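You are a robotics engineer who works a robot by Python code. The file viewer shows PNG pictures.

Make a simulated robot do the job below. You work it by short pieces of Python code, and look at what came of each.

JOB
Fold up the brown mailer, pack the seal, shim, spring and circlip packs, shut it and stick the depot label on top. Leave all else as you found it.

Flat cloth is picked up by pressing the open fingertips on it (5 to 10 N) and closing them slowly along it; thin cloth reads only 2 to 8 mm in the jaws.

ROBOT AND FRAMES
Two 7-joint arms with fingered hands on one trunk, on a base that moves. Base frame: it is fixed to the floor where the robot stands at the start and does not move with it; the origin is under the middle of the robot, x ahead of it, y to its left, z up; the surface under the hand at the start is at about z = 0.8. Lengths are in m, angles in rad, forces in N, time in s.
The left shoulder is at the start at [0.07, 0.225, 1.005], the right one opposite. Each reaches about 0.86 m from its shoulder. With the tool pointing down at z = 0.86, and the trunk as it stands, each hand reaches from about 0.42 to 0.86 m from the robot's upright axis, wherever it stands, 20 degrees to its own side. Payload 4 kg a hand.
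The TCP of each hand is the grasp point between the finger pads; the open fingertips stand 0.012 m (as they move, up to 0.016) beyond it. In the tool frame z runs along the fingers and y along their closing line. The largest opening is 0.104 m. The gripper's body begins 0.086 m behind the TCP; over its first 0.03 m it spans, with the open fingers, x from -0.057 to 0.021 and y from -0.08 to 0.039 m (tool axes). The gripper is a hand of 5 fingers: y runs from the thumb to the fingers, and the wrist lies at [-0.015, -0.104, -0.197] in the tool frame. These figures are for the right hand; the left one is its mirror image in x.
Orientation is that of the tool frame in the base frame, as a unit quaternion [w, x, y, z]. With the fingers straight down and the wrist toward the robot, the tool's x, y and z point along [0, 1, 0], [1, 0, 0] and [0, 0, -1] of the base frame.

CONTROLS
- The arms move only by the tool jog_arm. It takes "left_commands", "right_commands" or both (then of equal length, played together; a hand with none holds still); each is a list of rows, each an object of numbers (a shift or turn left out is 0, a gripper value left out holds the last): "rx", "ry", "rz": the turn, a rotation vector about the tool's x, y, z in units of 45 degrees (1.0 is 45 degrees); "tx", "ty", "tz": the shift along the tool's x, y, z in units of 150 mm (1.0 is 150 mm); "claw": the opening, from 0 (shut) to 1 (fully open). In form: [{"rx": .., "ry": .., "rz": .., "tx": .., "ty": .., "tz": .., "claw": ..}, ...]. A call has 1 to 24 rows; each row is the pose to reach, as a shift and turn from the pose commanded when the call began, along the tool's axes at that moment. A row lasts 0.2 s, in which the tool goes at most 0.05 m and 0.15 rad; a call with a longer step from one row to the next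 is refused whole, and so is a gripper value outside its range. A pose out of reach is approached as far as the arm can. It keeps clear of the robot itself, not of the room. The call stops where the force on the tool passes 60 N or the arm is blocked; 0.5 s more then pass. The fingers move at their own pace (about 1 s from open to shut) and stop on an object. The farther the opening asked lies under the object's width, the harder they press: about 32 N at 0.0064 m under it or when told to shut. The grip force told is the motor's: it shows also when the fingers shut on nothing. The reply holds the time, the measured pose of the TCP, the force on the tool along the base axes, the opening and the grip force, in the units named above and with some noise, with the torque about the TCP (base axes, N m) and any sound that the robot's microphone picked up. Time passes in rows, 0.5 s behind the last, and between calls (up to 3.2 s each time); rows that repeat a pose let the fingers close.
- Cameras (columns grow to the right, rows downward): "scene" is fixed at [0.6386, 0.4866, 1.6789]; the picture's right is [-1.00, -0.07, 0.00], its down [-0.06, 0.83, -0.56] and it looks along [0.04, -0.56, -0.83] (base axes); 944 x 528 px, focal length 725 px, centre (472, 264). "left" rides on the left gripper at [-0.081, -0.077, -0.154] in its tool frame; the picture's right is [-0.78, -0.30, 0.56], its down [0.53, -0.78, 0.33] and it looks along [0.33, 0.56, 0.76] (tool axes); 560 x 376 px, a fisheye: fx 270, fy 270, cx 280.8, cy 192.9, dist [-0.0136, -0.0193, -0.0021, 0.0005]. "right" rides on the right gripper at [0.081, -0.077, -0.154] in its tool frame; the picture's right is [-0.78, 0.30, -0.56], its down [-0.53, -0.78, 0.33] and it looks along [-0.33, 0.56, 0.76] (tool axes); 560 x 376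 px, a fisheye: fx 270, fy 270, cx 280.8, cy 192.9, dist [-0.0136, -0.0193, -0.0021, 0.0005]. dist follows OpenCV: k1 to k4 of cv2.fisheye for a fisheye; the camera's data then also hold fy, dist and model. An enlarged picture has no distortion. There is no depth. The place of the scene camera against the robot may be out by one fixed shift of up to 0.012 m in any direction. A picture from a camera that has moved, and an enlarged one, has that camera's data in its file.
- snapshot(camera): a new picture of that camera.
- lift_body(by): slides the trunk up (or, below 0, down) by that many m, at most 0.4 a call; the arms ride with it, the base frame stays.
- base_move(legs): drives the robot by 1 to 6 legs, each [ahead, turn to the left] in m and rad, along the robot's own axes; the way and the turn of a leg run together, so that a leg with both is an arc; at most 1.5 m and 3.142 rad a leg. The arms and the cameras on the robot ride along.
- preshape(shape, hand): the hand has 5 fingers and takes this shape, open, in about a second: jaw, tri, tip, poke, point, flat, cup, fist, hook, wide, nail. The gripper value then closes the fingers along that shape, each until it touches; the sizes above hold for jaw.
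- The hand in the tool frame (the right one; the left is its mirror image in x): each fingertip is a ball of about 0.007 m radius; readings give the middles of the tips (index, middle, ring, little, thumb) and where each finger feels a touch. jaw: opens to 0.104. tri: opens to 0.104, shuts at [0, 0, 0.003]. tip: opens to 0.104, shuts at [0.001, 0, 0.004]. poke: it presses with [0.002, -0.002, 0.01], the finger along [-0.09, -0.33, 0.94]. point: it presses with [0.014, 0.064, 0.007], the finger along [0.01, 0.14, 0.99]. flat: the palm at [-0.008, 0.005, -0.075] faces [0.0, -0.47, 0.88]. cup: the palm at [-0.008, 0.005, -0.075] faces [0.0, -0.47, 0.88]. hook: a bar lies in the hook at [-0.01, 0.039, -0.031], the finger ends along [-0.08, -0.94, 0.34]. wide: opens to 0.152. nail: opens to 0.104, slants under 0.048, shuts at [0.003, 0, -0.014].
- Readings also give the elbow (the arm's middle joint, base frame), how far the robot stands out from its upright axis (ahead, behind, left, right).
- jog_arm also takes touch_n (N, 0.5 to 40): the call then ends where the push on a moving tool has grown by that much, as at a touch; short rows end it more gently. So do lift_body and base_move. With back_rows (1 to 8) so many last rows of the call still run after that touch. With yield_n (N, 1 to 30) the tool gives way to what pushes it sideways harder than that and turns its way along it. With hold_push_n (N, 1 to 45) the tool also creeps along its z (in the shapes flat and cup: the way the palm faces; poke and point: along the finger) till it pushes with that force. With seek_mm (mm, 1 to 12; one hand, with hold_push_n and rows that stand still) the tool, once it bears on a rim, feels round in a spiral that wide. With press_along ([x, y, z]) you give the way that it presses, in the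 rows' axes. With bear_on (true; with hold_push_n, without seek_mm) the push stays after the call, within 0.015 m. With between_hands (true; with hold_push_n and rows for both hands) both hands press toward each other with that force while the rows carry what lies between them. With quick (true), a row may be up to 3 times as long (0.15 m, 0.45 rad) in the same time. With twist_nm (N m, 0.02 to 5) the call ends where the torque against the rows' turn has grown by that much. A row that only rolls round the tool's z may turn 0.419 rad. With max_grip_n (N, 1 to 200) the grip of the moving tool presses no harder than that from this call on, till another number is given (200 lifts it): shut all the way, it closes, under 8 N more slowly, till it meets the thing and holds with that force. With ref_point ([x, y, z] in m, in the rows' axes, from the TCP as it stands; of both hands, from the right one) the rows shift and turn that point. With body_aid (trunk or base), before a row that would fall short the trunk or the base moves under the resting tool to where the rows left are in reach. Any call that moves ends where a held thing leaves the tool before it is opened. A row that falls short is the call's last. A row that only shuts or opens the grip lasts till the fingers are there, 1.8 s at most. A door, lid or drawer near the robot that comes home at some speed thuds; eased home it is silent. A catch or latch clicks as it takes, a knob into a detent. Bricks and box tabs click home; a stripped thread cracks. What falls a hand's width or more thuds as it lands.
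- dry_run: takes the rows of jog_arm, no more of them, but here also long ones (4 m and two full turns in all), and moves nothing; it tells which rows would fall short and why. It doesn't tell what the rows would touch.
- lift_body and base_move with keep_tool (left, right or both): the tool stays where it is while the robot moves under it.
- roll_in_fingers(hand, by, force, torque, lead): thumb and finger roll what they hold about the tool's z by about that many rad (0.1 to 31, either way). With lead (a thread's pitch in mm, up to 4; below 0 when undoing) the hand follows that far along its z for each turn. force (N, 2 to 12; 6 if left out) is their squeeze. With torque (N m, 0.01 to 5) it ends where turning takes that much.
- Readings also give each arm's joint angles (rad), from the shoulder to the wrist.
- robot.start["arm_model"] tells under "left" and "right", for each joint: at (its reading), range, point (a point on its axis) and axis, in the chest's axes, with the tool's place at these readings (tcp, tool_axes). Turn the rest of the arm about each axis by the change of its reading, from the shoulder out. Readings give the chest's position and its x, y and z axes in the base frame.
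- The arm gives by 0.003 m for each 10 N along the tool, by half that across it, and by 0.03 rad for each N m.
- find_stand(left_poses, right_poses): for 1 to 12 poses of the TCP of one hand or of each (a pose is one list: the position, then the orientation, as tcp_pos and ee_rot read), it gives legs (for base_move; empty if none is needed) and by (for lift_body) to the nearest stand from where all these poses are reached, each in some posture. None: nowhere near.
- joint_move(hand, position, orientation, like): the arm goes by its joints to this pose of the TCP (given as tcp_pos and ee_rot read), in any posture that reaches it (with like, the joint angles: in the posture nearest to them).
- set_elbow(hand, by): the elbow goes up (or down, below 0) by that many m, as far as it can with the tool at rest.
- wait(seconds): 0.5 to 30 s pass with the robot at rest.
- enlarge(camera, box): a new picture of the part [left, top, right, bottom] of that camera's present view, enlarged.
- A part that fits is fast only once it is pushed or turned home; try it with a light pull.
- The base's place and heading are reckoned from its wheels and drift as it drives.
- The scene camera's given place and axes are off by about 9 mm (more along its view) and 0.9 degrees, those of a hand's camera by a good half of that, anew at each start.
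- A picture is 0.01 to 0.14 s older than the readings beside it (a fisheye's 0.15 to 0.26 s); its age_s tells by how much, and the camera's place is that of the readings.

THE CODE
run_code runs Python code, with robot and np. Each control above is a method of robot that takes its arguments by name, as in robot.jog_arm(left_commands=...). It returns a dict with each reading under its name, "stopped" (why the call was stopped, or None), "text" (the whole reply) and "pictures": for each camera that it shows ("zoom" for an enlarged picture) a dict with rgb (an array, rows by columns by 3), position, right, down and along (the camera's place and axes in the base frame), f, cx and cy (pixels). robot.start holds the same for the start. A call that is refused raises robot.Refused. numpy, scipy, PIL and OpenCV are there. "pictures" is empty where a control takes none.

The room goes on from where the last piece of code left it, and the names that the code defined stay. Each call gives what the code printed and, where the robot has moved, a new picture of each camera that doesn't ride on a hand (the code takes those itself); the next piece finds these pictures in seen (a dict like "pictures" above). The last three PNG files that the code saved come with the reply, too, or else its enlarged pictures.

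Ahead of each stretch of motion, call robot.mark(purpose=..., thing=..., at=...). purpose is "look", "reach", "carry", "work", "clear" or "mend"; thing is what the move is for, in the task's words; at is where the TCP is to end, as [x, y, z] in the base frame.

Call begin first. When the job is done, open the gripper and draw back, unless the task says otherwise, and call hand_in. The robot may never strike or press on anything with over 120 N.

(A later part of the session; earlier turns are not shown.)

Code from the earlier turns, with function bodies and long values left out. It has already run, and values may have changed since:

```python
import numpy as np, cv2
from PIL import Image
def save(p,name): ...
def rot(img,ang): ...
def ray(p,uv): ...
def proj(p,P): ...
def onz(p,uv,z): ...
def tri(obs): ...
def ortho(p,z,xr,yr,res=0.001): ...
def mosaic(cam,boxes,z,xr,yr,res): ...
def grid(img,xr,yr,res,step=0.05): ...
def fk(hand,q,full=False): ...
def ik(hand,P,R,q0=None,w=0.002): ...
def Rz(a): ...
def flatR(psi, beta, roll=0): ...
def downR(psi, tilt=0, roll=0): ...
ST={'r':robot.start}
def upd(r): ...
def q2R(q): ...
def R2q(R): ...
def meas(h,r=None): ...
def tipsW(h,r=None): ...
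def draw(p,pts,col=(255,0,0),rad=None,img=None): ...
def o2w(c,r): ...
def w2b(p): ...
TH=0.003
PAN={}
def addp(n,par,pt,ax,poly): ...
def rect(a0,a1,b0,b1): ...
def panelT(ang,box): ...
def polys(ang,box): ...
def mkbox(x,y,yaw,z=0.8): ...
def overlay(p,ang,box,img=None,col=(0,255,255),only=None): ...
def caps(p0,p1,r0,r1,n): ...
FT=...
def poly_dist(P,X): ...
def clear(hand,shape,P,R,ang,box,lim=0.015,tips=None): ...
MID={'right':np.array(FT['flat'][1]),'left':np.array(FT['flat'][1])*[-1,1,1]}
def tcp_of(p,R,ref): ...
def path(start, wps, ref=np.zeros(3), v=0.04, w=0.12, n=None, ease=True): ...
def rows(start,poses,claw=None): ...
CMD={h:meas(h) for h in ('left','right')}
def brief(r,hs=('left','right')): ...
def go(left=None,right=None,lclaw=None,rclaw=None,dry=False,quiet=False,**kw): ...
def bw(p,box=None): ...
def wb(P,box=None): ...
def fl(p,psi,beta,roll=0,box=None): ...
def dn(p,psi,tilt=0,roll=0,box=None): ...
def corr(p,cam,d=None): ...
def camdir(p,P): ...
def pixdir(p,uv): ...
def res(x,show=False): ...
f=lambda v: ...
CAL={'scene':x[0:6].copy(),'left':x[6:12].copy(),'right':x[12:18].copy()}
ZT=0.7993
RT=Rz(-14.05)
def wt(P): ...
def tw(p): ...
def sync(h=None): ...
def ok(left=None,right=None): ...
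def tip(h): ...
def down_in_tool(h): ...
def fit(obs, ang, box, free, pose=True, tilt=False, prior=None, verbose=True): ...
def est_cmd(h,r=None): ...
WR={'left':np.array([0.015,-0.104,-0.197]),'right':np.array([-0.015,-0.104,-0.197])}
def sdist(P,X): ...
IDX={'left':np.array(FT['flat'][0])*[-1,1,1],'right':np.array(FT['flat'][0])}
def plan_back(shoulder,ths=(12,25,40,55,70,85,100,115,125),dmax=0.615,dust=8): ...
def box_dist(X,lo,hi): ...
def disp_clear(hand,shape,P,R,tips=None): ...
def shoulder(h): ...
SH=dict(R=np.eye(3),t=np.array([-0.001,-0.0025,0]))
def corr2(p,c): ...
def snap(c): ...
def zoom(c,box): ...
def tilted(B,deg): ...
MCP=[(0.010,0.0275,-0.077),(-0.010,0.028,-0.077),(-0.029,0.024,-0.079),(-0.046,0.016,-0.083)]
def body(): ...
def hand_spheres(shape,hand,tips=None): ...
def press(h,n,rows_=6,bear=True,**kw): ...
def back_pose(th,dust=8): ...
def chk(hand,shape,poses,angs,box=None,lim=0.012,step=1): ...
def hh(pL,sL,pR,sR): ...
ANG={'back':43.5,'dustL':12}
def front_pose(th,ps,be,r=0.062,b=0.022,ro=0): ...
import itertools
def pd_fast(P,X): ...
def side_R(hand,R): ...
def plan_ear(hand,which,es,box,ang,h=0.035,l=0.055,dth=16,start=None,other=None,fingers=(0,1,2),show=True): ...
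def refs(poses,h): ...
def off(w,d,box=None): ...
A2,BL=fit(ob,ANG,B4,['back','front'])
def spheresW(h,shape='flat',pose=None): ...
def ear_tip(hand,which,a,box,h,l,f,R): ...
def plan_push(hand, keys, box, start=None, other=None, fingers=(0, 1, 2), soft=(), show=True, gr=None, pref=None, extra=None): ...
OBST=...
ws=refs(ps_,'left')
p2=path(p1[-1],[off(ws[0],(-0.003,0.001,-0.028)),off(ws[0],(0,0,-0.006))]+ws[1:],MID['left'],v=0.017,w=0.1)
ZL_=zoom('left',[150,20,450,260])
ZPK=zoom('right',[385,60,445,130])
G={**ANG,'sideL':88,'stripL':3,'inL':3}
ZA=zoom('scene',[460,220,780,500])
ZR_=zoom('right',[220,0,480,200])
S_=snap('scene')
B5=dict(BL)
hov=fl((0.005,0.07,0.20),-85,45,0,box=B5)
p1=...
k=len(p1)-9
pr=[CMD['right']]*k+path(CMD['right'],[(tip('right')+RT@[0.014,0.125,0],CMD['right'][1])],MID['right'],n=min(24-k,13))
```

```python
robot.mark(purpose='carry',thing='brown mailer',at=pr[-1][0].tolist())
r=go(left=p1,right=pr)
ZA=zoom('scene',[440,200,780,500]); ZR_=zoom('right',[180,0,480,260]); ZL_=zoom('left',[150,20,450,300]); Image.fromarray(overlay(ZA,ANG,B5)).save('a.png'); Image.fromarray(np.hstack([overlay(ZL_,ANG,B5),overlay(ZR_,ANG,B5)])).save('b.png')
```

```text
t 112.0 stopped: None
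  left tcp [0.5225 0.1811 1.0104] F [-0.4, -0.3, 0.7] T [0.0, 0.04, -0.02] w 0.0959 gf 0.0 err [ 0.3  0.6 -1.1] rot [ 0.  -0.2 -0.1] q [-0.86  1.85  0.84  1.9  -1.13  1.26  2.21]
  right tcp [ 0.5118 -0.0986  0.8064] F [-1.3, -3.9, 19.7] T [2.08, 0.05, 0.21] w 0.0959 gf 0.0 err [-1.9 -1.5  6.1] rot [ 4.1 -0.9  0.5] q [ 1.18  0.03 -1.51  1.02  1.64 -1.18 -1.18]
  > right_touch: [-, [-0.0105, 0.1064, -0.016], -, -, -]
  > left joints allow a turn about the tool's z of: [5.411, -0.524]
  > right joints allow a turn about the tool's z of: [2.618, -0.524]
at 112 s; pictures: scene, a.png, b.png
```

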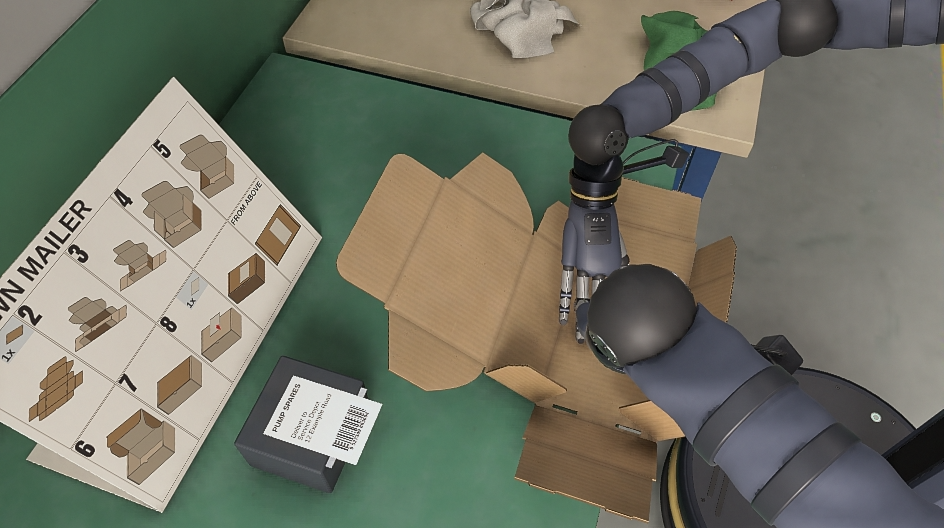

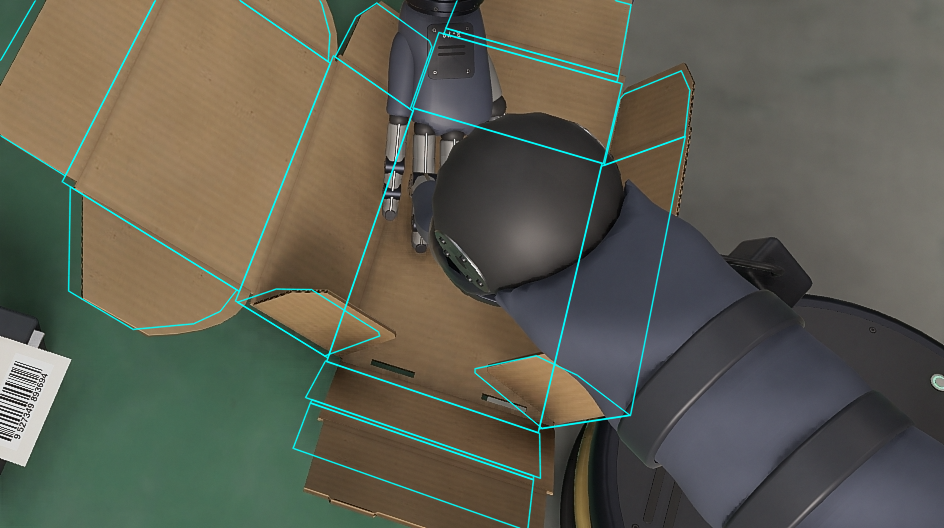

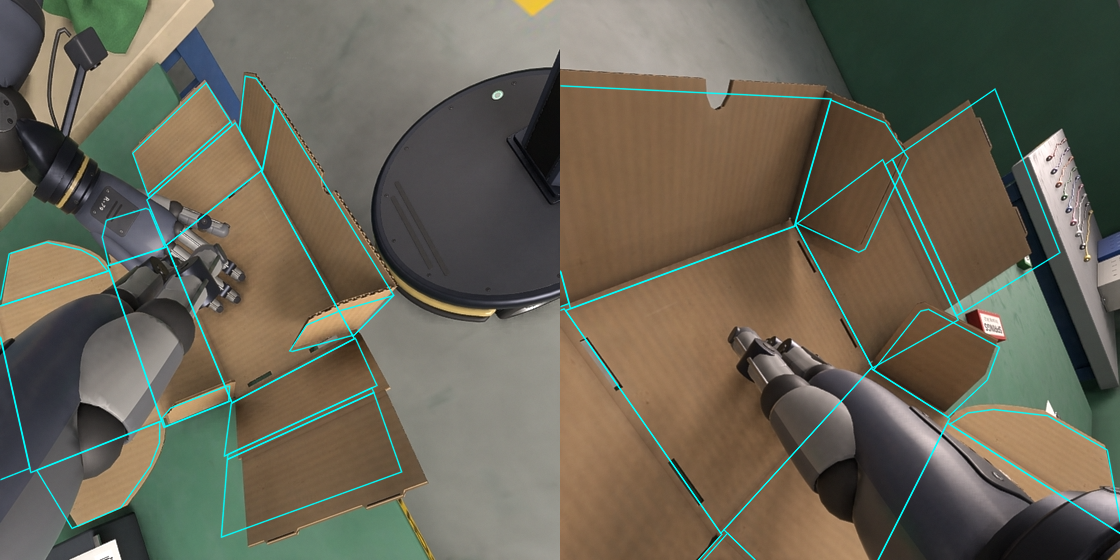

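```python
ob=[(ZA,'base',(.057,.1123),(372,363)),(ZA,'base',(.025,.1123),(414,376)),(ZA,'base',(-.025,.1123),(483,396)),(ZA,'inL',(.071,.2905),(305,488)),(ZA,'lid',(.3126,.108),(77,183)),(ZA,'dustL',(.279,.182),(84,298)),(ZA,'efR',(-.1435,-.1885),(687,64)),(ZA,'ebL',(.085,.1885,.0015),(396,333)),(ZA,'sideR',(-.079,-.203),(623,80)),
(ZL_,'base',(.057,.1123),(248,384)),(ZL_,'inL',(.071,.2905),(250,546)),(ZL_,'inL',(-.071,.2905),(428,483)),(ZL_,'inR',(-.071,-.2905),(206,82)),(ZL_,'inR',(.071,-.2905),(133,153)),(ZL_,'front',(-.1605,.116),(395,290)),(ZL_,'efR',(-.1435,-.1885),(254,73))]
A2,BL=fit(ob,ANG,B5,['back','front','sideL','inL']); ANG.update(A2)
print(wb(tipsW('right'),BL))
OBST[3]=([-0.06,-0.27,0],[0.10,-0.065,0.06]); OBST[4]=([0.22,-0.3,0],[0.42,-0.115,0.06])
HL=tcp_of(*fl((0.012,0.045,0.009),-88,50,0,box=BL),MID['left'])
print(clear('left','flat',*HL,ANG,BL,0.025),hh(HL,'flat',meas('right'),'flat'))
oth=spheresW('left',pose=HL)
def ear_keys(hand,which,es,ang,wall,h,l=0.055):
    k='L' if hand=='left' else 'R'; s=1 if hand=='left' else -1; ear=('ef' if which=='front' else 'eb')+k; sa=-1 if which=='front' else 1
    return [({**ang,ear:e,which:w},ear,(sa*(0.078+h),s*(0.1155+l),-0.0072)) for e,w in zip(es,wall)]
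es=[0,20,45,70,95,120,145,160,173]
kb=ear_keys('right','back',es,ANG,[31,42,44,42,40,36,33,31,29],0.04)
pbR=plan_push('right',kb,BL,start=CMD['right'][1],other=oth); print()
kf=ear_keys('right','front',es,{**ANG,'ebR':91},[56,66,68,67,65,62,58,55,52],0.033)
pfR=plan_push('right',kf,BL,other=oth)
```

```text
fit [  0.4806   0.0096 -15.2579  32.5565  53.9988  40.0211  -1.0994] ['back', 'front', 'sideL', 'inL'] res mm [2.5 2.1 3.3 2.7 1.2 2.  3.  2.4 3.1 2.  0.4 1.7 3.2 3.  6.3 8.9] table [0.0264 0.3974 0.    ]
[[ 0.0095 -0.0101  0.0136]
 [ 0.0274  0.0076  0.0086]
 [ 0.0496  0.009   0.0141]
 [ 0.0772 -0.0005  0.0305]
 [-0.0037 -0.0526  0.0428]]
{'base': 'middle -1', 'ebL': 'little 14', 'efL': 'thumb 1', 'z': 'middle 2'} middle-middle 29
0 [-80.  40. -15.] middle clr 2 mid [ 0.117 -0.171  0.015] wd 0.55
1 [-90.  20. -30.] middle clr 7 mid [ 0.101 -0.17   0.036] wd 0.59
2 [-80.  40. -30.] middle clr 6 mid [ 0.084 -0.161  0.053] wd 0.52
3 [-100.   30.  -30.] middle clr 7 mid [ 0.075 -0.143  0.065] wd 0.58
4 [-90.  40. -15.] middle clr 9 mid [ 0.073 -0.119  0.07 ] wd 0.53
5 [-80.  40.   0.] middle clr 9 mid [ 0.08  -0.096  0.067] wd 0.49
6 [-70.  40.  15.] middle clr 9 mid [ 0.09  -0.076  0.056] wd 0.48
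7 [-60.  40.  15.] middle clr 9 mid [ 0.098 -0.067  0.045] wd 0.47
8 [-60.  40.  15.] middle clr 7 mid [ 0.106 -0.062  0.034] wd 0.48

0 [-50.  10. -45.] middle clr 9 mid [-0.104 -0.17   0.024] wd 0.34
1 [-60.  20. -45.] middle clr 9 mid [-0.082 -0.17   0.036] wd 0.34
2 [-70.  20. -45.] middle clr 9 mid [-0.06  -0.161  0.045] wd 0.39
3 [-80.  20. -45.] middle clr 9 mid [-0.046 -0.143  0.051] wd 0.43
4 [-90.  20. -45.] middle clr 9 mid [-0.041 -0.119  0.055] wd 0.47
5 [-100.   20.  -60.] middle clr 9 mid [-0.047 -0.096  0.055] wd 0.52
6 [-100.   20.  -60.] middle clr 9 mid [-0.063 -0.076  0.05 ] wd 0.51
7 [-100.   20.  -60.] middle clr 9 mid [-0.075 -0.067  0.044] wd 0.50
8 [-100.   30.  -60.] middle clr 7 mid [-0.086 -0.062  0.037] wd 0.48
at 112 s; pictures: none, as the robot has not moved
```

```python
ANG.update({'back':31.5,'inL':0})
HL=tcp_of(*fl((0.02,0.025,0.009),-88,54,0,box=BL),MID['left']); print(clear('left','flat',*HL,ANG,BL,0.025)); oth=spheresW('left',pose=HL)
kb=[({**ANG,'ebR':e,'back':w},'ebR',(0.078+h,-(0.1155+0.056),-0.0072)) for e,w,h in zip(es,[33,42,44,42,40,36,33,31,29],[0.052,0.048,0.044,0.042,0.04,0.04,0.04,0.04,0.04])]
pbR=plan_push('right',kb,BL,start=CMD['right'][1],other=oth); wbR=refs(pbR,'right'); wfR=refs(pfR,'right')
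def flr(p,psi,beta,roll=0,box=None):
    box=box or BL; return bw(p,box),box['R']@side_R('right',flatR(psi,beta,roll))
sync('left'); CMD['right']=(est_cmd('right')[0],CMD['right'][1]); t0=wb(tip('right'),BL)
pr=path(CMD['right'],[(bw([t0[0],t0[1]-0.005,0.035],BL),CMD['right'][1]),flr((0.04,-0.10,0.085),-102,36,-5),flr((0.09,-0.215,0.075),-90,30,-10),off(wbR[0],(-0.004,-0.05,0.012))],MID['right'],v=0.028,w=0.12)
pl=[CMD['left']]*2+path(CMD['left'],[fl((0.018,0.035,0.09),-88,54,0,box=BL),fl((0.02,0.025,0.008),-88,54,0,box=BL)],MID['left'],n=len(pr)+1)
print(len(pr),len(pl)); chk('right','flat',pr[2:],ANG,BL,0.02); chk('left','flat',pl[:-2],ANG,BL,0.02); print([hh(pl[i],'flat',pr[min(i,len(pr)-1)],'flat') for i in range(0,len(pl),2)])
pfold=path(pr[-1],[off(wbR[0],(0,-0.014,0))]+wbR[:7],MID['right'],v=0.017,w=0.1)
print(ok(left=pl,right=pr),ok(right=pr[::2]+pfold[::2]+pbR[7:]))
```

```text
{'base': 'middle -1', 'efL': 'thumb 23', 'z': 'middle 2'}
0 [-90.  40.   0.] middle clr 2 mid [ 0.126 -0.172  0.023] wd 0.57
1 [-100.   10.   30.] middle clr 7 mid [ 0.106 -0.171  0.042] wd 0.60
2 [-90.  10.  30.] middle clr 9 mid [ 0.086 -0.161  0.056] wd 0.53
3 [-90.  10.  30.] middle clr 9 mid [ 0.076 -0.143  0.067] wd 0.52
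4 [-90.  10.  30.] middle clr 9 mid [ 0.072 -0.119  0.071] wd 0.51
5 [-90.  10.  30.] middle clr 9 mid [ 0.079 -0.095  0.068] wd 0.52
6 [-90.  10.  30.] middle clr 9 mid [ 0.09  -0.075  0.056] wd 0.54
7 [-90.  10.  30.] middle clr 8 mid [ 0.098 -0.066  0.046] wd 0.55
8 [-90.  10.  30.] middle clr 7 mid [ 0.105 -0.061  0.035] wd 0.56
15 18
   15 {'base': 'middle 9', 'table': 'middle 12'}
['middle-palm 154', 'middle-middle 137', 'middle-middle 132', 'middle-middle 153', 'middle-middle 195', 'middle-middle 239', 'ring-middle 254', 'ring-middle 252', 'ring-middle 251']
True True
at 112 s; pictures: scene
```

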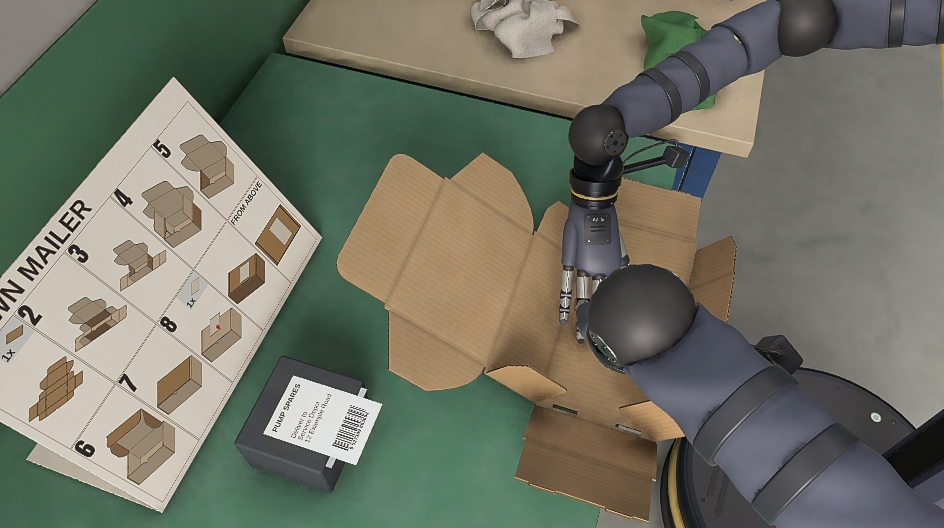

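```python
gr=np.array(list(itertools.product(range(-100,-39,10),range(0,21,5),range(-15,46,15))),float)
kb=[({**ANG,'ebR':e,'back':w},'ebR',(0.078+h,-(0.1155+0.057),-0.0072)) for e,w,h in zip(es,[32,42,44,42,40,36,33,31,29],[0.052,0.048,0.044,0.042,0.04,0.04,0.04,0.04,0.04])]
pbR=plan_push('right',kb,BL,start=CMD['right'][1],other=oth,fingers=(0,),gr=gr); wbR=refs(pbR,'right')
pr=path(CMD['right'],[(bw([t0[0],t0[1]-0.005,0.035],BL),CMD['right'][1]),flr((0.045,-0.10,0.085),-102,32,0),flr((0.115,-0.205,0.07),-92,16,0),off(wbR[0],(0.0,-0.05,0.004))],MID['right'],v=0.028,w=0.12)
pl=[CMD['left']]*2+path(CMD['left'],[fl((0.018,0.035,0.09),-88,54,0,box=BL),fl((0.02,0.025,0.007),-88,54,0,box=BL)],MID['left'],n=len(pr)+1)
chk('right','flat',pr[2:],ANG,BL,0.02)
def obst_clear(hand,shape,P,R):
    S,N=hand_spheres(shape,hand); X=S[:,:3]@R.T+P; out=[]
    for lo,hi in OBST: d=box_dist(X,lo,hi)-S[:,3]; out.append('%s %.0f'%(N[d.argmin()],d.min()*1000))
    return out
print(obst_clear('right','flat',*pr[-1]),obst_clear('right','flat',*pr[-4]))
pfold=path(pr[-1],[off(wbR[0],(0.002,-0.014,-0.003))]+wbR[:7],MID['right'],v=0.017,w=0.1)
print(ok(left=pl,right=pr),ok(right=pr[::2]+pfold[::2]+pbR[7:]))
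```

```text
0 [-80.   5.   0.] index clr 2 mid [ 0.151 -0.166  0.022] wd 0.60
1 [-80.   5.   0.] index clr 7 mid [ 0.13  -0.165  0.042] wd 0.57
2 [-70.   5.   0.] index clr 9 mid [ 0.111 -0.16   0.057] wd 0.51
3 [-60.   5.  15.] index clr 9 mid [ 0.1   -0.144  0.073] wd 0.44
4 [-50.   0.  30.] index clr 9 mid [ 0.093 -0.123  0.084] wd 0.41
5 [-50.   0.  45.] index clr 8 mid [ 0.097 -0.096  0.085] wd 0.42
6 [-60.   0.  45.] index clr 7 mid [ 0.108 -0.072  0.074] wd 0.46
7 [-60.   5.  45.] index clr 8 mid [ 0.117 -0.062  0.062] wd 0.46
8 [-60.   5.  45.] index clr 7 mid [ 0.125 -0.057  0.05 ] wd 0.48
   13 {'table': 'index 19'}
['middle 406', 'middle 417', 'wrist 38', 'wrist 1', 'wrist 60'] ['middle 409', 'middle 417', 'wrist 96', 'wrist 58', 'wrist 95']
True True
at 112 s; pictures: scene
```

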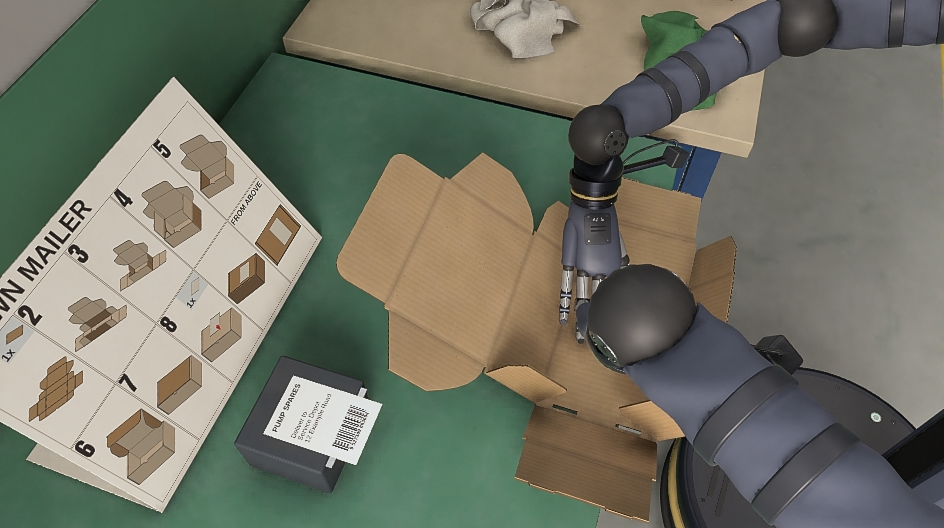

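```python
def idx_pose(hand,key,ps,be,ro,f=0,box=None):
    box=box or BL; a,pn,lp=key; Rp,t=panelT(a,box)[pn]; p=Rp@np.array(lp)+t; R=box['R']@side_R(hand,flatR(ps,be,ro)); ft=np.array(FT['flat'][f])*([-1,1,1] if hand=='left' else 1); return p-R@ft+R@MID[hand],R
wbR=[idx_pose('right',k_,*o) for k_,o in zip(kb,[(-82,11,0),(-80,9,0),(-72,7,3),(-62,6,14),(-56,6,26),(-56,7,34),(-58,8,36),(-58,10,36),(-58,11,36)])]
pbR=[tcp_of(*w_,MID['right']) for w_ in wbR]; chk('right','flat',pbR,[k_[0] for k_ in kb],BL,0.012)
pr=path(CMD['right'],[(bw([t0[0],t0[1]-0.005,0.035],BL),CMD['right'][1]),flr((0.045,-0.10,0.085),-102,32,0),flr((0.12,-0.20,0.07),-90,18,0),off(wbR[0],(0.0,-0.042,0.003))],MID['right'],v=0.026,w=0.12)
pl=[CMD['left']]*2+path(CMD['left'],[fl((0.018,0.035,0.09),-88,54,0,box=BL),fl((0.02,0.025,0.007),-88,54,0,box=BL)],MID['left'],n=len(pr)+1)
chk('right','flat',pr[2:],ANG,BL,0.02); print(obst_clear('right','flat',*pr[-1]))
pfold=path(pr[-1],[off(wbR[0],(0.002,-0.014,-0.003))]+wbR[:7],MID['right'],v=0.017,w=0.1)
if ok(left=pl,right=pr) and ok(right=pr[::2]+pfold[::2]+pbR[7:]):
    robot.mark(purpose='reach',thing='brown mailer',at=pr[-1][0].tolist())
    r=go(left=pl,right=pr)
    robot.mark(purpose='work',thing='brown mailer',at=(CMD['left'][0]-[0,0,0.01]).tolist())
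    r=press('left',17,4)
    ZA=zoom('scene',[440,130,780,420]); ZR_=zoom('right',[200,20,450,260]); ZL_=zoom('left',[150,0,450,260]); Image.fromarray(overlay(ZA,ANG,BL)).save('a.png'); Image.fromarray(np.hstack([overlay(ZL_,ANG,BL),overlay(ZR_,ANG,BL)])).save('b.png')
```

```text
0 {'ebR': 'index -8'}
   1 {'ebR': 'index -3'}
   2 {'ebR': 'index 0'}
   3 {'ebR': 'index 0'}
   4 {'ebR': 'index 0'}
   5 {'ebR': 'middle -1'}
   6 {'ebR': 'middle -2'}
   7 {'ebR': 'middle -1'}
   8 {'back': 'middle 7', 'ebR': 'middle -0'}
   11 {'ebR': 'middle 14'}
   12 {'ebR': 'middle 17'}
   13 {'ebR': 'index 19', 'table': 'middle 17'}
['middle 397', 'middle 409', 'wrist 59', 'wrist 28', 'wrist 71']
t 116.3 stopped: None
  left tcp [0.5209 0.1291 0.835 ] F [-0.4, 2.6, 5.2] T [-0.5, 0.09, 0.01] w 0.0959 gf 0.1 err [ 1.3 -0.9  0.2] rot [-0.6  0.5 -0.2] q [-1.15  2.31  0.51  1.84 -1.23  0.65  2.33]
  right tcp [ 0.524  -0.3122  0.7705] F [0.3, -0.5, 0.0] T [-0.02, 0.02, 0.01] w 0.0959 gf 0.0 err [-0.6 -0.4 -4.1] rot [ 0.1 -0.7  0.3] q [ 0.94  0.43 -1.12  0.82  2.05 -1.11 -1.6 ]
  > left_touch: [-, [0.0103, 0.1083, -0.0149], -, -, -]
  > left joints allow a turn about the tool's z of: [0.349, -0.175]
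  > right joints allow a turn about the tool's z of: [0.698, -0.349]
t 117.5 stopped: None
  left tcp [0.5221 0.1288 0.8317] F [-0.9, 3.5, 12.1] T [-1.15, 0.21, -0.06] w 0.0959 gf 0.0 err [ 2.5 -1.2  3.2] rot [-2.   0.3 -0.4] q [-1.17  2.29  0.52  1.83 -1.22  0.63  2.31]
  right tcp [ 0.5223 -0.3128  0.7701] F [0.0, -0.3, 0.3] T [0.0, -0.02, -0.01] w 0.0959 gf 0.1 err [-2.3 -1.  -4.5] rot [ 0.1 -0.7  0.3] q [ 0.94  0.43 -1.12  0.82  2.05 -1.11 -1.6 ]
  > left_mean force: [0.07, 3.74, 10.48]
  > left_still pressing with: 17
  > left_touch: [-, [0.0113, 0.1086, -0.018], -, -, -]
  > right_mean force: [-0.02, 0.09, 0.03]
  > left joints allow a turn about the tool's z of: [0.349, -0.175]
at 118 s; pictures: scene, a.png, b.png
```

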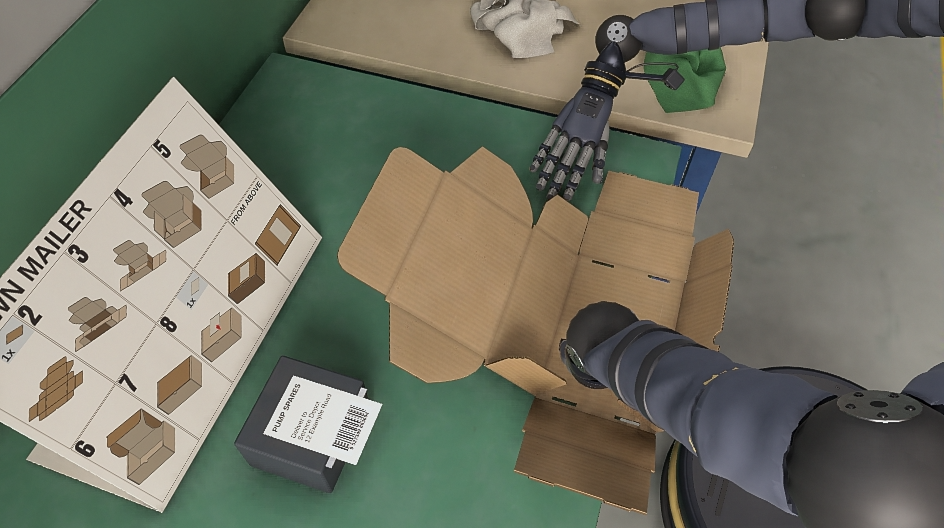

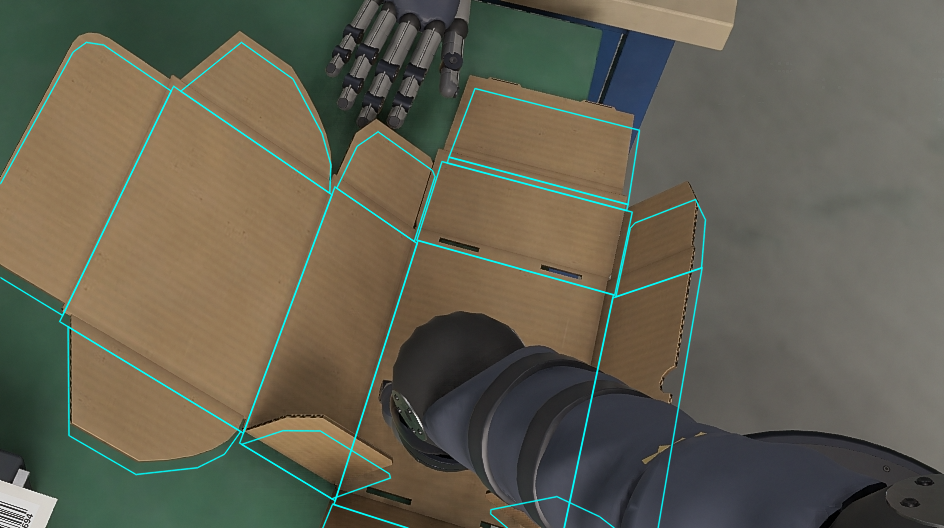

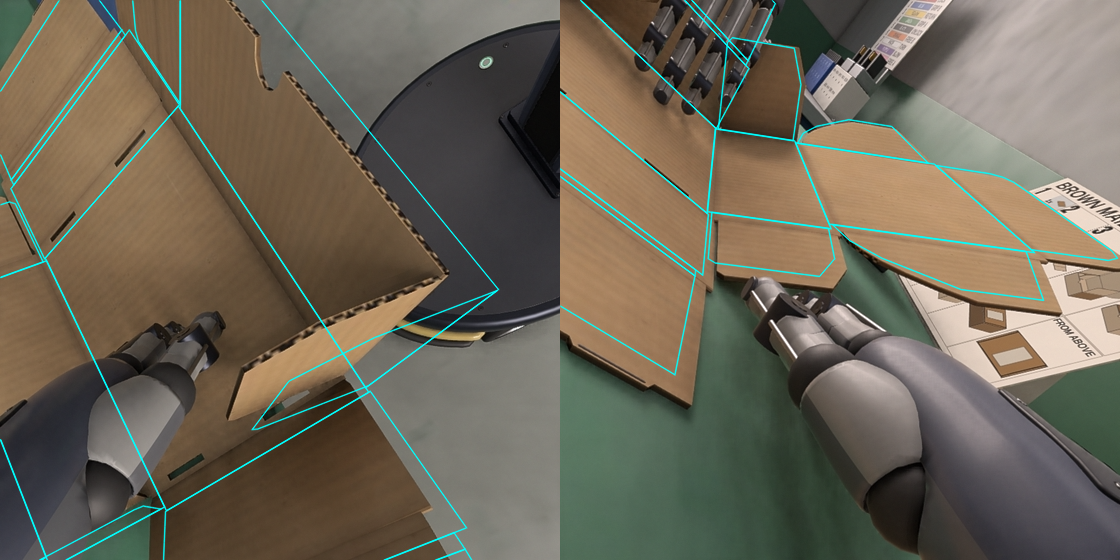

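```python
ob=[(ZA,'base',(.057,-.1123),(440,241)),(ZA,'base',(-.057,-.1123),(581,275)),(ZA,'base',(.057,.1123),(367,490)),(ZA,'inR',(.071,-.2905),(471,76)),(ZA,'inR',(-.071,-.2905),(634,116)),(ZA,'lid',(.3126,-.108),(174,76)),(ZA,'dustR',(.279,-.182),(240,32)),(ZA,'ebR',(.1435,-.1885),(375,121)),(ZA,'efR',(-.1435,-.1885),(688,183)),
(ZR_,'inR',(.071,-.2905),(133,403)),(ZR_,'ebR',(.1435,-.1885),(277,286)),(ZR_,'dustR',(.279,-.182),(501,312)),(ZL_,'front',(-.1605,.116),(444,272)),(ZL_,'base',(.025,.1123),(203,457)),(ZL_,'base',(-.057,-.1123),(144,132))]
A2,BL=fit(ob,ANG,BL,['back','front']); ANG.update(A2); sync('right'); print(wb(tipsW('right'),BL),wb(tipsW('left'),BL))
wbR=[idx_pose('right',k_,*o) for k_,o in zip(kb,[(-82,11,0),(-80,9,0),(-72,7,3),(-62,6,14),(-56,6,26),(-56,7,34),(-58,8,36),(-58,10,36),(-58,11,36)])]
pfold=path(CMD['right'],[off(wbR[0],(0.002,-0.012,-0.005)),off(wbR[0],(0,0,-0.003))]+wbR[1:],MID['right'],v=0.017,w=0.11); print(len(pfold))
print(hh(meas('left'),'flat',pfold[-1],'flat'))
```

```text
fit [  0.4819  -0.0028 -14.7802  31.706   56.498 ] ['back', 'front'] res mm [1.7 2.6 2.  1.  0.3 2.2 1.6 1.9 2.  1.2 3.2 1.2 2.3 2.3 2.6] table [0.0306 0.3857 0.    ]
[[ 0.118  -0.2043  0.0219]
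 [ 0.1411 -0.1966  0.0206]
 [ 0.1622 -0.2085  0.0228]
 [ 0.1806 -0.2359  0.0282]
 [ 0.084  -0.2439  0.0325]] [[-0.0054  0.0397  0.0161]
 [ 0.0182  0.0301  0.0086]
 [ 0.0404  0.0406  0.0157]
 [ 0.0614  0.0559  0.0346]
 [-0.0345  0.0662  0.0517]]
19
ring-index 108
at 118 s; pictures: none, as the robot has not moved
```

```python
import inspect
print(ANG, BL)
print(len(pfold))
print(ok(right=pfold))
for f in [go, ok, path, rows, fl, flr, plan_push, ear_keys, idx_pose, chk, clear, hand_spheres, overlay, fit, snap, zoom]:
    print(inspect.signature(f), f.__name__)
s=snap('scene'); r=snap('right'); l=snap('left')
save(overlay(s,ANG,BL),'a.png') if False else None
```

```text
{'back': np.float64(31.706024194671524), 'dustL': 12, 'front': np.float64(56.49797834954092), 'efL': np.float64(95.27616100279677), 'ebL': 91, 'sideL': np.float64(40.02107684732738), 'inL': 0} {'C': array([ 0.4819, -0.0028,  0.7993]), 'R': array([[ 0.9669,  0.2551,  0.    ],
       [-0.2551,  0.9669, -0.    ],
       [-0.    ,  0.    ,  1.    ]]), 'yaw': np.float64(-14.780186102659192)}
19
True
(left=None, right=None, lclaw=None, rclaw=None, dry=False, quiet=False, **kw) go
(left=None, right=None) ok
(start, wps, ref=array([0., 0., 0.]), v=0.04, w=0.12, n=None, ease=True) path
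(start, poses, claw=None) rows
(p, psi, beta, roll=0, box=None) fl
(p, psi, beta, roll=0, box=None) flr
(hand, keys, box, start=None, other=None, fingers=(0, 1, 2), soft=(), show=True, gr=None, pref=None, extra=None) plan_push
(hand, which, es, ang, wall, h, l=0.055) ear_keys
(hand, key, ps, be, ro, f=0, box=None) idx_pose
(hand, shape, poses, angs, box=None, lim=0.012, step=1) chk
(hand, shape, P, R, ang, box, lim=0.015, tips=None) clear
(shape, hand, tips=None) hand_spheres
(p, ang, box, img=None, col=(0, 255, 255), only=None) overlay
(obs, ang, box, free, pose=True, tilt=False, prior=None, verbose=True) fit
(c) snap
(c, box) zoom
at 118 s; pictures: scene
```

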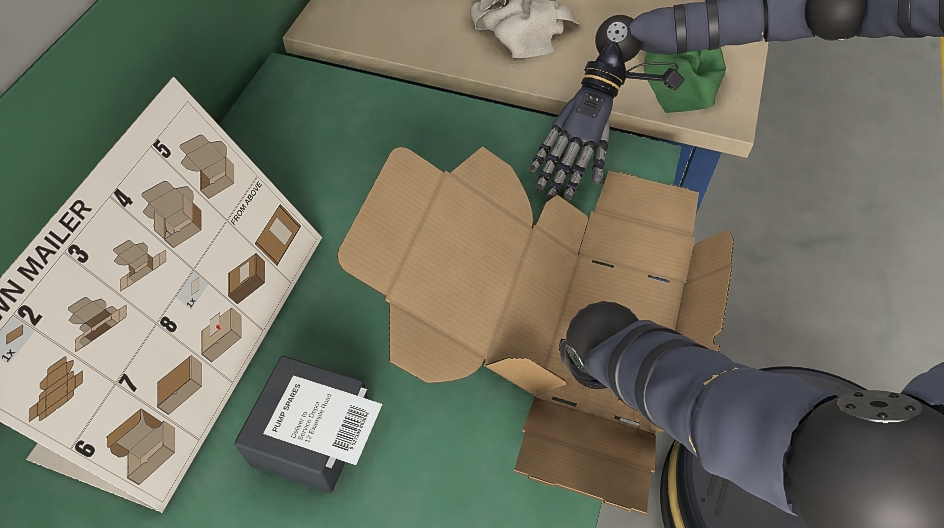

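```python
import types
names=[k for k,v in globals().items() if isinstance(v,types.FunctionType)]
np.set_printoptions(precision=4,suppress=True,linewidth=160)
for k in PAN: print(k,PAN[k])
print(FT,MCP,MID,IDX,WR,OBST,es,TH)
print('wbR'); 
for w in wbR: print(w[0], wb(w[0]+w[1]@MID['right'],BL))
print([wb(p[0]+p[1]@MID['right'],BL).round(3).tolist() for p in pfold])
print(CAL,SH)
print(robot.start['arm_model']['right'])
```

```text
base {'par': None, 'pt': array([0.    , 0.    , 0.0015]), 'ax': array([0., 1., 0.]), 'poly': array([[-0.0777, -0.1185,  0.0015],
       [-0.0777,  0.1185,  0.0015],
       [ 0.0777,  0.1185,  0.0015],
       [ 0.0777, -0.1185,  0.0015]])}
front {'par': 'base', 'pt': array([-0.0777,  0.    ,  0.0015]), 'ax': array([0., 1., 0.]), 'poly': array([[-0.0777, -0.1155,  0.0015],
       [-0.0777,  0.1155,  0.0015],
       [-0.1599,  0.1155,  0.0015],
       [-0.1599, -0.1155,  0.0015]])}
back {'par': 'base', 'pt': array([0.0777, 0.    , 0.0015]), 'ax': array([ 0., -1.,  0.]), 'poly': array([[ 0.0777, -0.1155,  0.0015],
       [ 0.0777,  0.1155,  0.0015],
       [ 0.1612,  0.1155,  0.0015],
       [ 0.1612, -0.1155,  0.0015]])}
lid {'par': 'back', 'pt': array([0.1612, 0.    , 0.0015]), 'ax': array([ 0., -1.,  0.]), 'poly': array([[ 0.1612, -0.1076,  0.0015],
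       [ 0.1612,  0.1076,  0.0015],
       [ 0.3113,  0.1076,  0.0015],
       [ 0.3113, -0.1076,  0.0015]])}
tuck {'par': 'lid', 'pt': array([0.3113, 0.    , 0.0015]), 'ax': array([ 0., -1.,  0.]), 'poly': array([[ 0.3113,  0.1026,  0.0015],
       [ 0.3715,  0.1026,  0.0015],
       [ 0.3835,  0.0956,  0.0015],
       [ 0.3884,  0.0817,  0.0015],
       [ 0.3884, -0.0817,  0.0015],
       [ 0.3835, -0.0956,  0.0015],
       [ 0.3715, -0.1026,  0.0015],
       [ 0.3113, -0.1026,  0.0015]])}
dustL {'par': 'lid', 'pt': array([0.    , 0.1076, 0.0015]), 'ax': array([1., 0., 0.]), 'poly': array([[0.1633, 0.1076, 0.0015],
       [0.1708, 0.1315, 0.0015],
       [0.1872, 0.1524, 0.0015],
       [0.2271, 0.1813, 0.0015],
       [0.2779, 0.1813, 0.0015],
       [0.3048, 0.1076, 0.0015]])}
ebL {'par': 'back', 'pt': array([0.    , 0.1155, 0.0015]), 'ax': array([1., 0., 0.]), 'poly': array([[0.0807, 0.1155, 0.0015],
       [0.0807, 0.1838, 0.0015],
       [0.0847, 0.1877, 0.0015],
       [0.1424, 0.1877, 0.0015],
       [0.1554, 0.1623, 0.0015],
       [0.1594, 0.1155, 0.0015]])}
efL {'par': 'front', 'pt': array([0.    , 0.1155, 0.0015]), 'ax': array([1., 0., 0.]), 'poly': array([[-0.0807,  0.1155,  0.0015],
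       [-0.0807,  0.1838,  0.0015],
       [-0.0847,  0.1877,  0.0015],
       [-0.1424,  0.1877,  0.0015],
       [-0.1554,  0.1623,  0.0015],
       [-0.1594,  0.1155,  0.0015]])}
sideL {'par': 'base', 'pt': array([0.    , 0.1185, 0.0015]), 'ax': array([1., 0., 0.]), 'poly': array([[-0.0787,  0.1185,  0.0015],
       [-0.0787,  0.2022,  0.0015],
       [ 0.0787,  0.2022,  0.0015],
       [ 0.0787,  0.1185,  0.0015]])}
stripL {'par': 'sideL', 'pt': array([0.    , 0.2022, 0.0015]), 'ax': array([1., 0., 0.]), 'poly': array([[-0.0742,  0.2022,  0.0015],
       [-0.0742,  0.2087,  0.0015],
       [ 0.0742,  0.2087,  0.0015],
       [ 0.0742,  0.2022,  0.0015]])}
inL {'par': 'stripL', 'pt': array([0.    , 0.2087, 0.0015]), 'ax': array([1., 0., 0.]), 'poly': array([[-0.0742,  0.2087,  0.0015],
       [-0.0707,  0.2893,  0.0015],
       [ 0.0707,  0.2893,  0.0015],
       [ 0.0742,  0.2087,  0.0015]])}
dustR {'par': 'lid', 'pt': array([ 0.    , -0.1076,  0.0015]), 'ax': array([-1.,  0.,  0.]), 'poly': array([[ 0.1633, -0.1076,  0.0015],
       [ 0.1708, -0.1315,  0.0015],
       [ 0.1872, -0.1524,  0.0015],
       [ 0.2271, -0.1813,  0.0015],
       [ 0.2779, -0.1813,  0.0015],
       [ 0.3048, -0.1076,  0.0015]])}
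ebR {'par': 'back', 'pt': array([ 0.    , -0.1155,  0.0015]), 'ax': array([-1.,  0.,  0.]), 'poly': array([[ 0.0807, -0.1155,  0.0015],
       [ 0.0807, -0.1838,  0.0015],
       [ 0.0847, -0.1877,  0.0015],
       [ 0.1424, -0.1877,  0.0015],
       [ 0.1554, -0.1623,  0.0015],
       [ 0.1594, -0.1155,  0.0015]])}
efR {'par': 'front', 'pt': array([ 0.    , -0.1155,  0.0015]), 'ax': array([-1.,  0.,  0.]), 'poly': array([[-0.0807, -0.1155,  0.0015],
       [-0.0807, -0.1838,  0.0015],
       [-0.0847, -0.1877,  0.0015],
       [-0.1424, -0.1877,  0.0015],
       [-0.1554, -0.1623,  0.0015],
       [-0.1594, -0.1155,  0.0015]])}
sideR {'par': 'base', 'pt': array([ 0.    , -0.1185,  0.0015]), 'ax': array([-1.,  0.,  0.]), 'poly': array([[-0.0787, -0.1185,  0.0015],
       [-0.0787, -0.2022,  0.0015],
       [ 0.0787, -0.2022,  0.0015],
       [ 0.0787, -0.1185,  0.0015]])}
stripR {'par': 'sideR', 'pt': array([ 0.    , -0.2022,  0.0015]), 'ax': array([-1.,  0.,  0.]), 'poly': array([[-0.0742, -0.2022,  0.0015],
       [-0.0742, -0.2087,  0.0015],
       [ 0.0742, -0.2087,  0.0015],
       [ 0.0742, -0.2022,  0.0015]])}
inR {'par': 'stripR', 'pt': array([ 0.    , -0.2087,  0.0015]), 'ax': array([-1.,  0.,  0.]), 'poly': array([[-0.0742, -0.2087,  0.0015],
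       [-0.0707, -0.2893,  0.0015],
       [ 0.0707, -0.2893,  0.0015],
       [ 0.0742, -0.2087,  0.0015]])}
{'flat': [(0.012, 0.094, -0.023), (-0.0105, 0.104, -0.019), (-0.033, 0.0965, -0.023), (-0.0547, 0.075, -0.035), (0.04, 0.057, -0.047)]} [(0.01, 0.0275, -0.077), (-0.01, 0.028, -0.077), (-0.029, 0.024, -0.079), (-0.046, 0.016, -0.083)] {'right': array([-0.0105,  0.104 , -0.019 ]), 'left': array([ 0.0105,  0.104 , -0.019 ])} {'left': array([-0.012,  0.094, -0.023]), 'right': array([ 0.012,  0.094, -0.023])} {'left': array([ 0.015, -0.104, -0.197]), 'right': array([-0.015, -0.104, -0.197])} [([0.303, 0.57, 0], [0.43, 0.695, 0.075]), ([0.27, 0.59, 0.06], [0.4, 0.675, 0.08]), ([-0.16, -0.6, -0.04], [0.8, -0.033, 0.0]), ([-0.06, -0.27, 0], [0.1, -0.065, 0.06]), ([0.22, -0.3, 0], [0.42, -0.115, 0.06])] [0, 20, 45, 70, 95, 120, 145, 160, 173] 0.003
wbR
[ 0.5852 -0.2007  0.8202] [ 0.1739 -0.0735  0.0696]
[ 0.5654 -0.1958  0.841 ] [ 0.1564 -0.0765  0.0936]
[ 0.5483 -0.1842  0.8572] [ 0.1452 -0.0748  0.1134]
[ 0.5417 -0.1668  0.8721] [ 0.1366 -0.0617  0.13  ]
[ 0.5425 -0.1434  0.8805] [ 0.1283 -0.0358  0.1358]
[ 0.555  -0.1198  0.8801] [ 0.1274 -0.0045  0.1305]
[ 0.571  -0.1013  0.8687] [0.1337 0.0201 0.1166]
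[ 0.5815 -0.0945  0.8574] [0.1429 0.0307 0.1021]
[ 0.5901 -0.0915  0.8458] [0.1508 0.0364 0.0889]
[[0.143, -0.196, 0.019], [0.148, -0.19, 0.017], [0.152, -0.18, 0.016], [0.15, -0.165, 0.018], [0.142, -0.164, 0.029], [0.129, -0.165, 0.043], [0.116, -0.162, 0.053], [0.108, -0.156, 0.061], [0.103, -0.15, 0.068], [0.099, -0.142, 0.073], [0.097, -0.132, 0.079], [0.095, -0.121, 0.081], [0.097, -0.105, 0.081], [0.102, -0.09, 0.08], [0.109, -0.076, 0.072], [0.116, -0.066, 0.063], [0.122, -0.061, 0.054], [0.126, -0.059, 0.049], [0.127, -0.058, 0.047]]
{'scene': array([-0.0028,  0.0023,  0.0143,  0.0076,  0.0046,  0.0061]), 'left': array([ 0.0003,  0.0013,  0.0013,  0.0082, -0.006 ,  0.0038]), 'right': array([-0.0058,  0.0013, -0.0052, -0.0011, -0.0016, -0.0009])} {'R': array([[1., 0., 0.],
       [0., 1., 0.],
       [0., 0., 1.]]), 't': array([-0.001 , -0.0025,  0.    ])}
{'at': [1.92597, 0.70302, -1.139, 1.71723, 1.38073, -1.83591, 0.94091], 'range': [[-1.15192, 2.96706], [-0.40143, 2.56563], [-2.56563, 2.56563], [0.03491, 2.51327], [-2.86234, 2.86234], [-2.00713, 2.00713], [-3.00197, 3.00197]], 'point': [[0.0698, -0.155, 0.0001], [0.0698, -0.225, 0.0001], [0.1406, -0.289, 0.0264], [0.3139, -0.4245, 0.0996], [0.3587, -0.3579, 0.1613], [0.4211, -0.1935, 0.2776], [0.4542, -0.1935, 0.2337]], 'axis': [[0.0, -1.0, 0.0], [0.3479, 0.0, -0.9375], [0.7152, -0.6465, 0.2654], [-0.5697, -0.3193, 0.7573], [0.2961, 0.7798, 0.5516], [0.6452, -0.5891, 0.4864], [0.602, 0.0001, -0.7985]], 'slides': [False, False, False, False, False, False, False], 'tcp': [0.5256, -0.1785, 0.0804], 'tool_axes': [[0.0, 1.0, 0.0001], [1.0, 0.0, 0.0003], [0.0003, 0.0001, -1.0]]}
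at 118 s; pictures: none, as the robot has not moved
```

```python
robot.mark(purpose='work',thing='right back ear of the mailer',at=pfold[-1][0].round(3).tolist())
if ok(right=pfold): r=go(right=pfold)
brief(ST['r'],('left',))
ZA=zoom('scene',[480,150,700,300]); 
Image.fromarray(overlay(ZA,{**ANG,'back':35,'ebR':170},BL,only=['base','back','ebR'])).save('a.png')
save(snap('right'),'b.png')
```

```text
t 122.3 stopped: None
  right tcp [ 0.5439 -0.175   0.803 ] F [-0.3, -0.6, 0.6] T [0.09, -0.02, -0.02] w 0.0959 gf 0.1 err [ 0.7  1.8 -0.5] rot [ 0.2 -0.2  0.1] q [ 0.71  0.44 -1.19  1.62  0.46 -0.54 -0.32]
  > left_still pressing with: 17
  > left_touch: [-, [0.0103, 0.1091, -0.0161], -, -, -]
  > right_touch: [-, [-0.0086, 0.1058, -0.0129], -, -, -]
  > right joints allow a turn about the tool's z of: [0.873, -3.665]
t 122.3 stopped: None
  left tcp [0.5204 0.126  0.8298] F [-0.3, 2.2, 17.1] T [-1.73, 0.23, -0.05] w 0.0959 gf 0.1 err [ 0.8 -4.   1.3] rot [-3.2  0.3 -0.3] q [-1.16  2.3   0.5   1.83 -1.18  0.6   2.27]
  > left_still pressing with: 17
  > left_touch: [-, [0.0103, 0.1091, -0.0161], -, -, -]
  > right_touch: [-, [-0.0086, 0.1058, -0.0129], -, -, -]
  > right joints allow a turn about the tool's z of: [0.873, -3.665]
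at 122 s; pictures: scene, a.png, b.png
```

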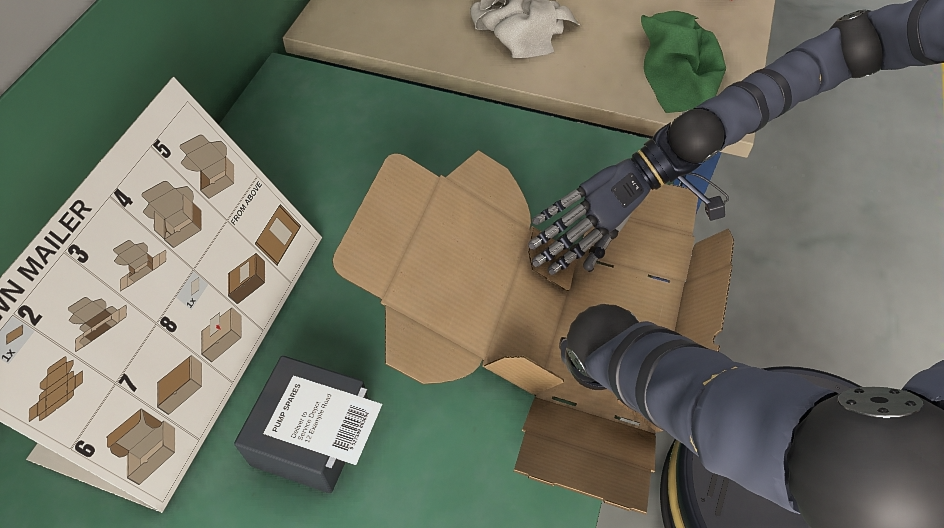

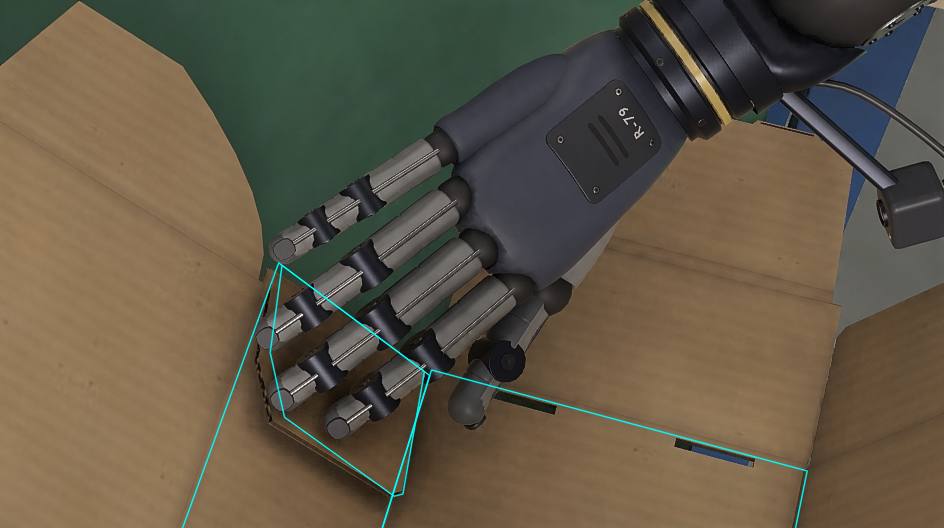

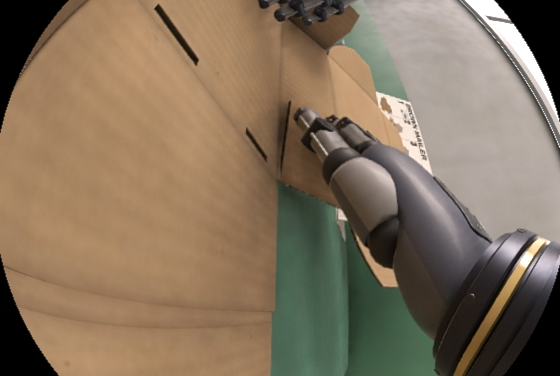

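```python
ZB=zoom('right',[240,60,380,230]); save(ZB,'b.png')
Image.fromarray(overlay(ZB,{**ANG,'back':24,'ebR':168},BL,only=['base','back','ebR'])).save('c.png')
save(ZA,'a.png')
print(ZB['rgb'].shape)
```

```text
(560, 560, 3)
at 122 s; pictures: b.png, c.png, a.png
```

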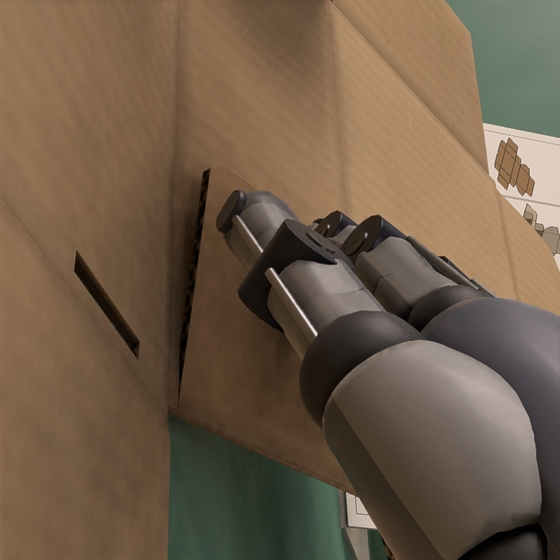

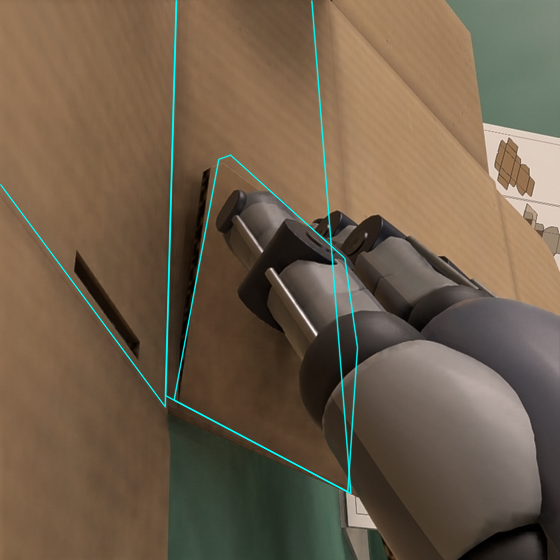

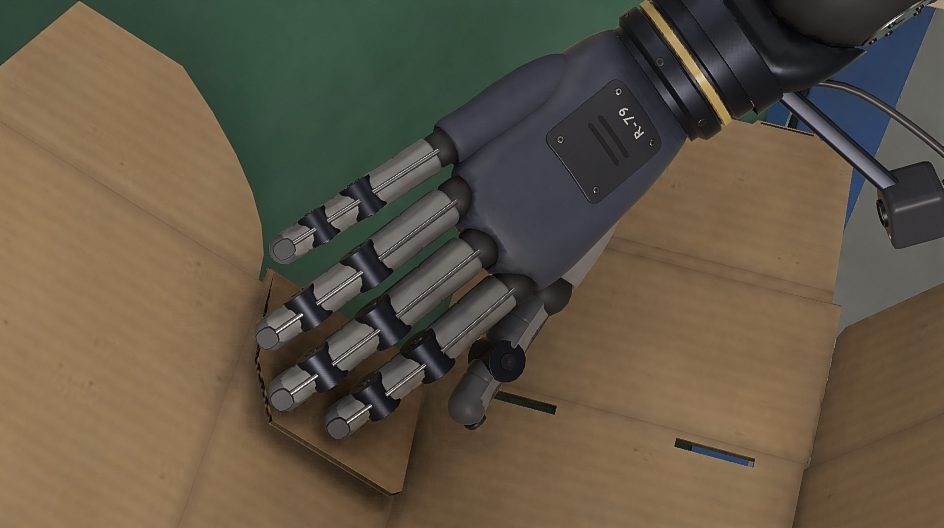

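```python
ob=[(ZB,'ebR',(0.0807,-0.1838,0.0015),(206,171)),(ZB,'ebR',(0.0847,-0.1877,0.0),(219,165)),
(ZA,'ebR',(0.1424,-0.1877,0.0015),(270,422)),(ZA,'ebR',(0.0847,-0.1877,0.0015),(391,493)),(ZA,'ebR',(0.1594,-0.1155,0.0015),(271,270)),
(ZA,'base',(0.025,-0.1123),(556,409)),(ZA,'base',(-0.025,-0.1123),(675,442)),(ZA,'base',(-0.057,-0.1123),(754,462)),(ZB,'base',(0.025,-0.1123),(77,262)),(ZB,'base',(0.057,-0.1123),(137,348))]
A2,B2=fit(ob,{**ANG,'back':24,'ebR':168},BL,['back','ebR'])
```

```text
fit [  0.4804  -0.0055 -14.4039  27.9702 171.7855] ['back', 'ebR'] res mm [0.9 0.3 0.9 0.9 0.4 0.5 0.7 0.4 1.3 0.9] table [0.0298 0.3827 0.    ]
at 122 s; pictures: none, as the robot has not moved
```

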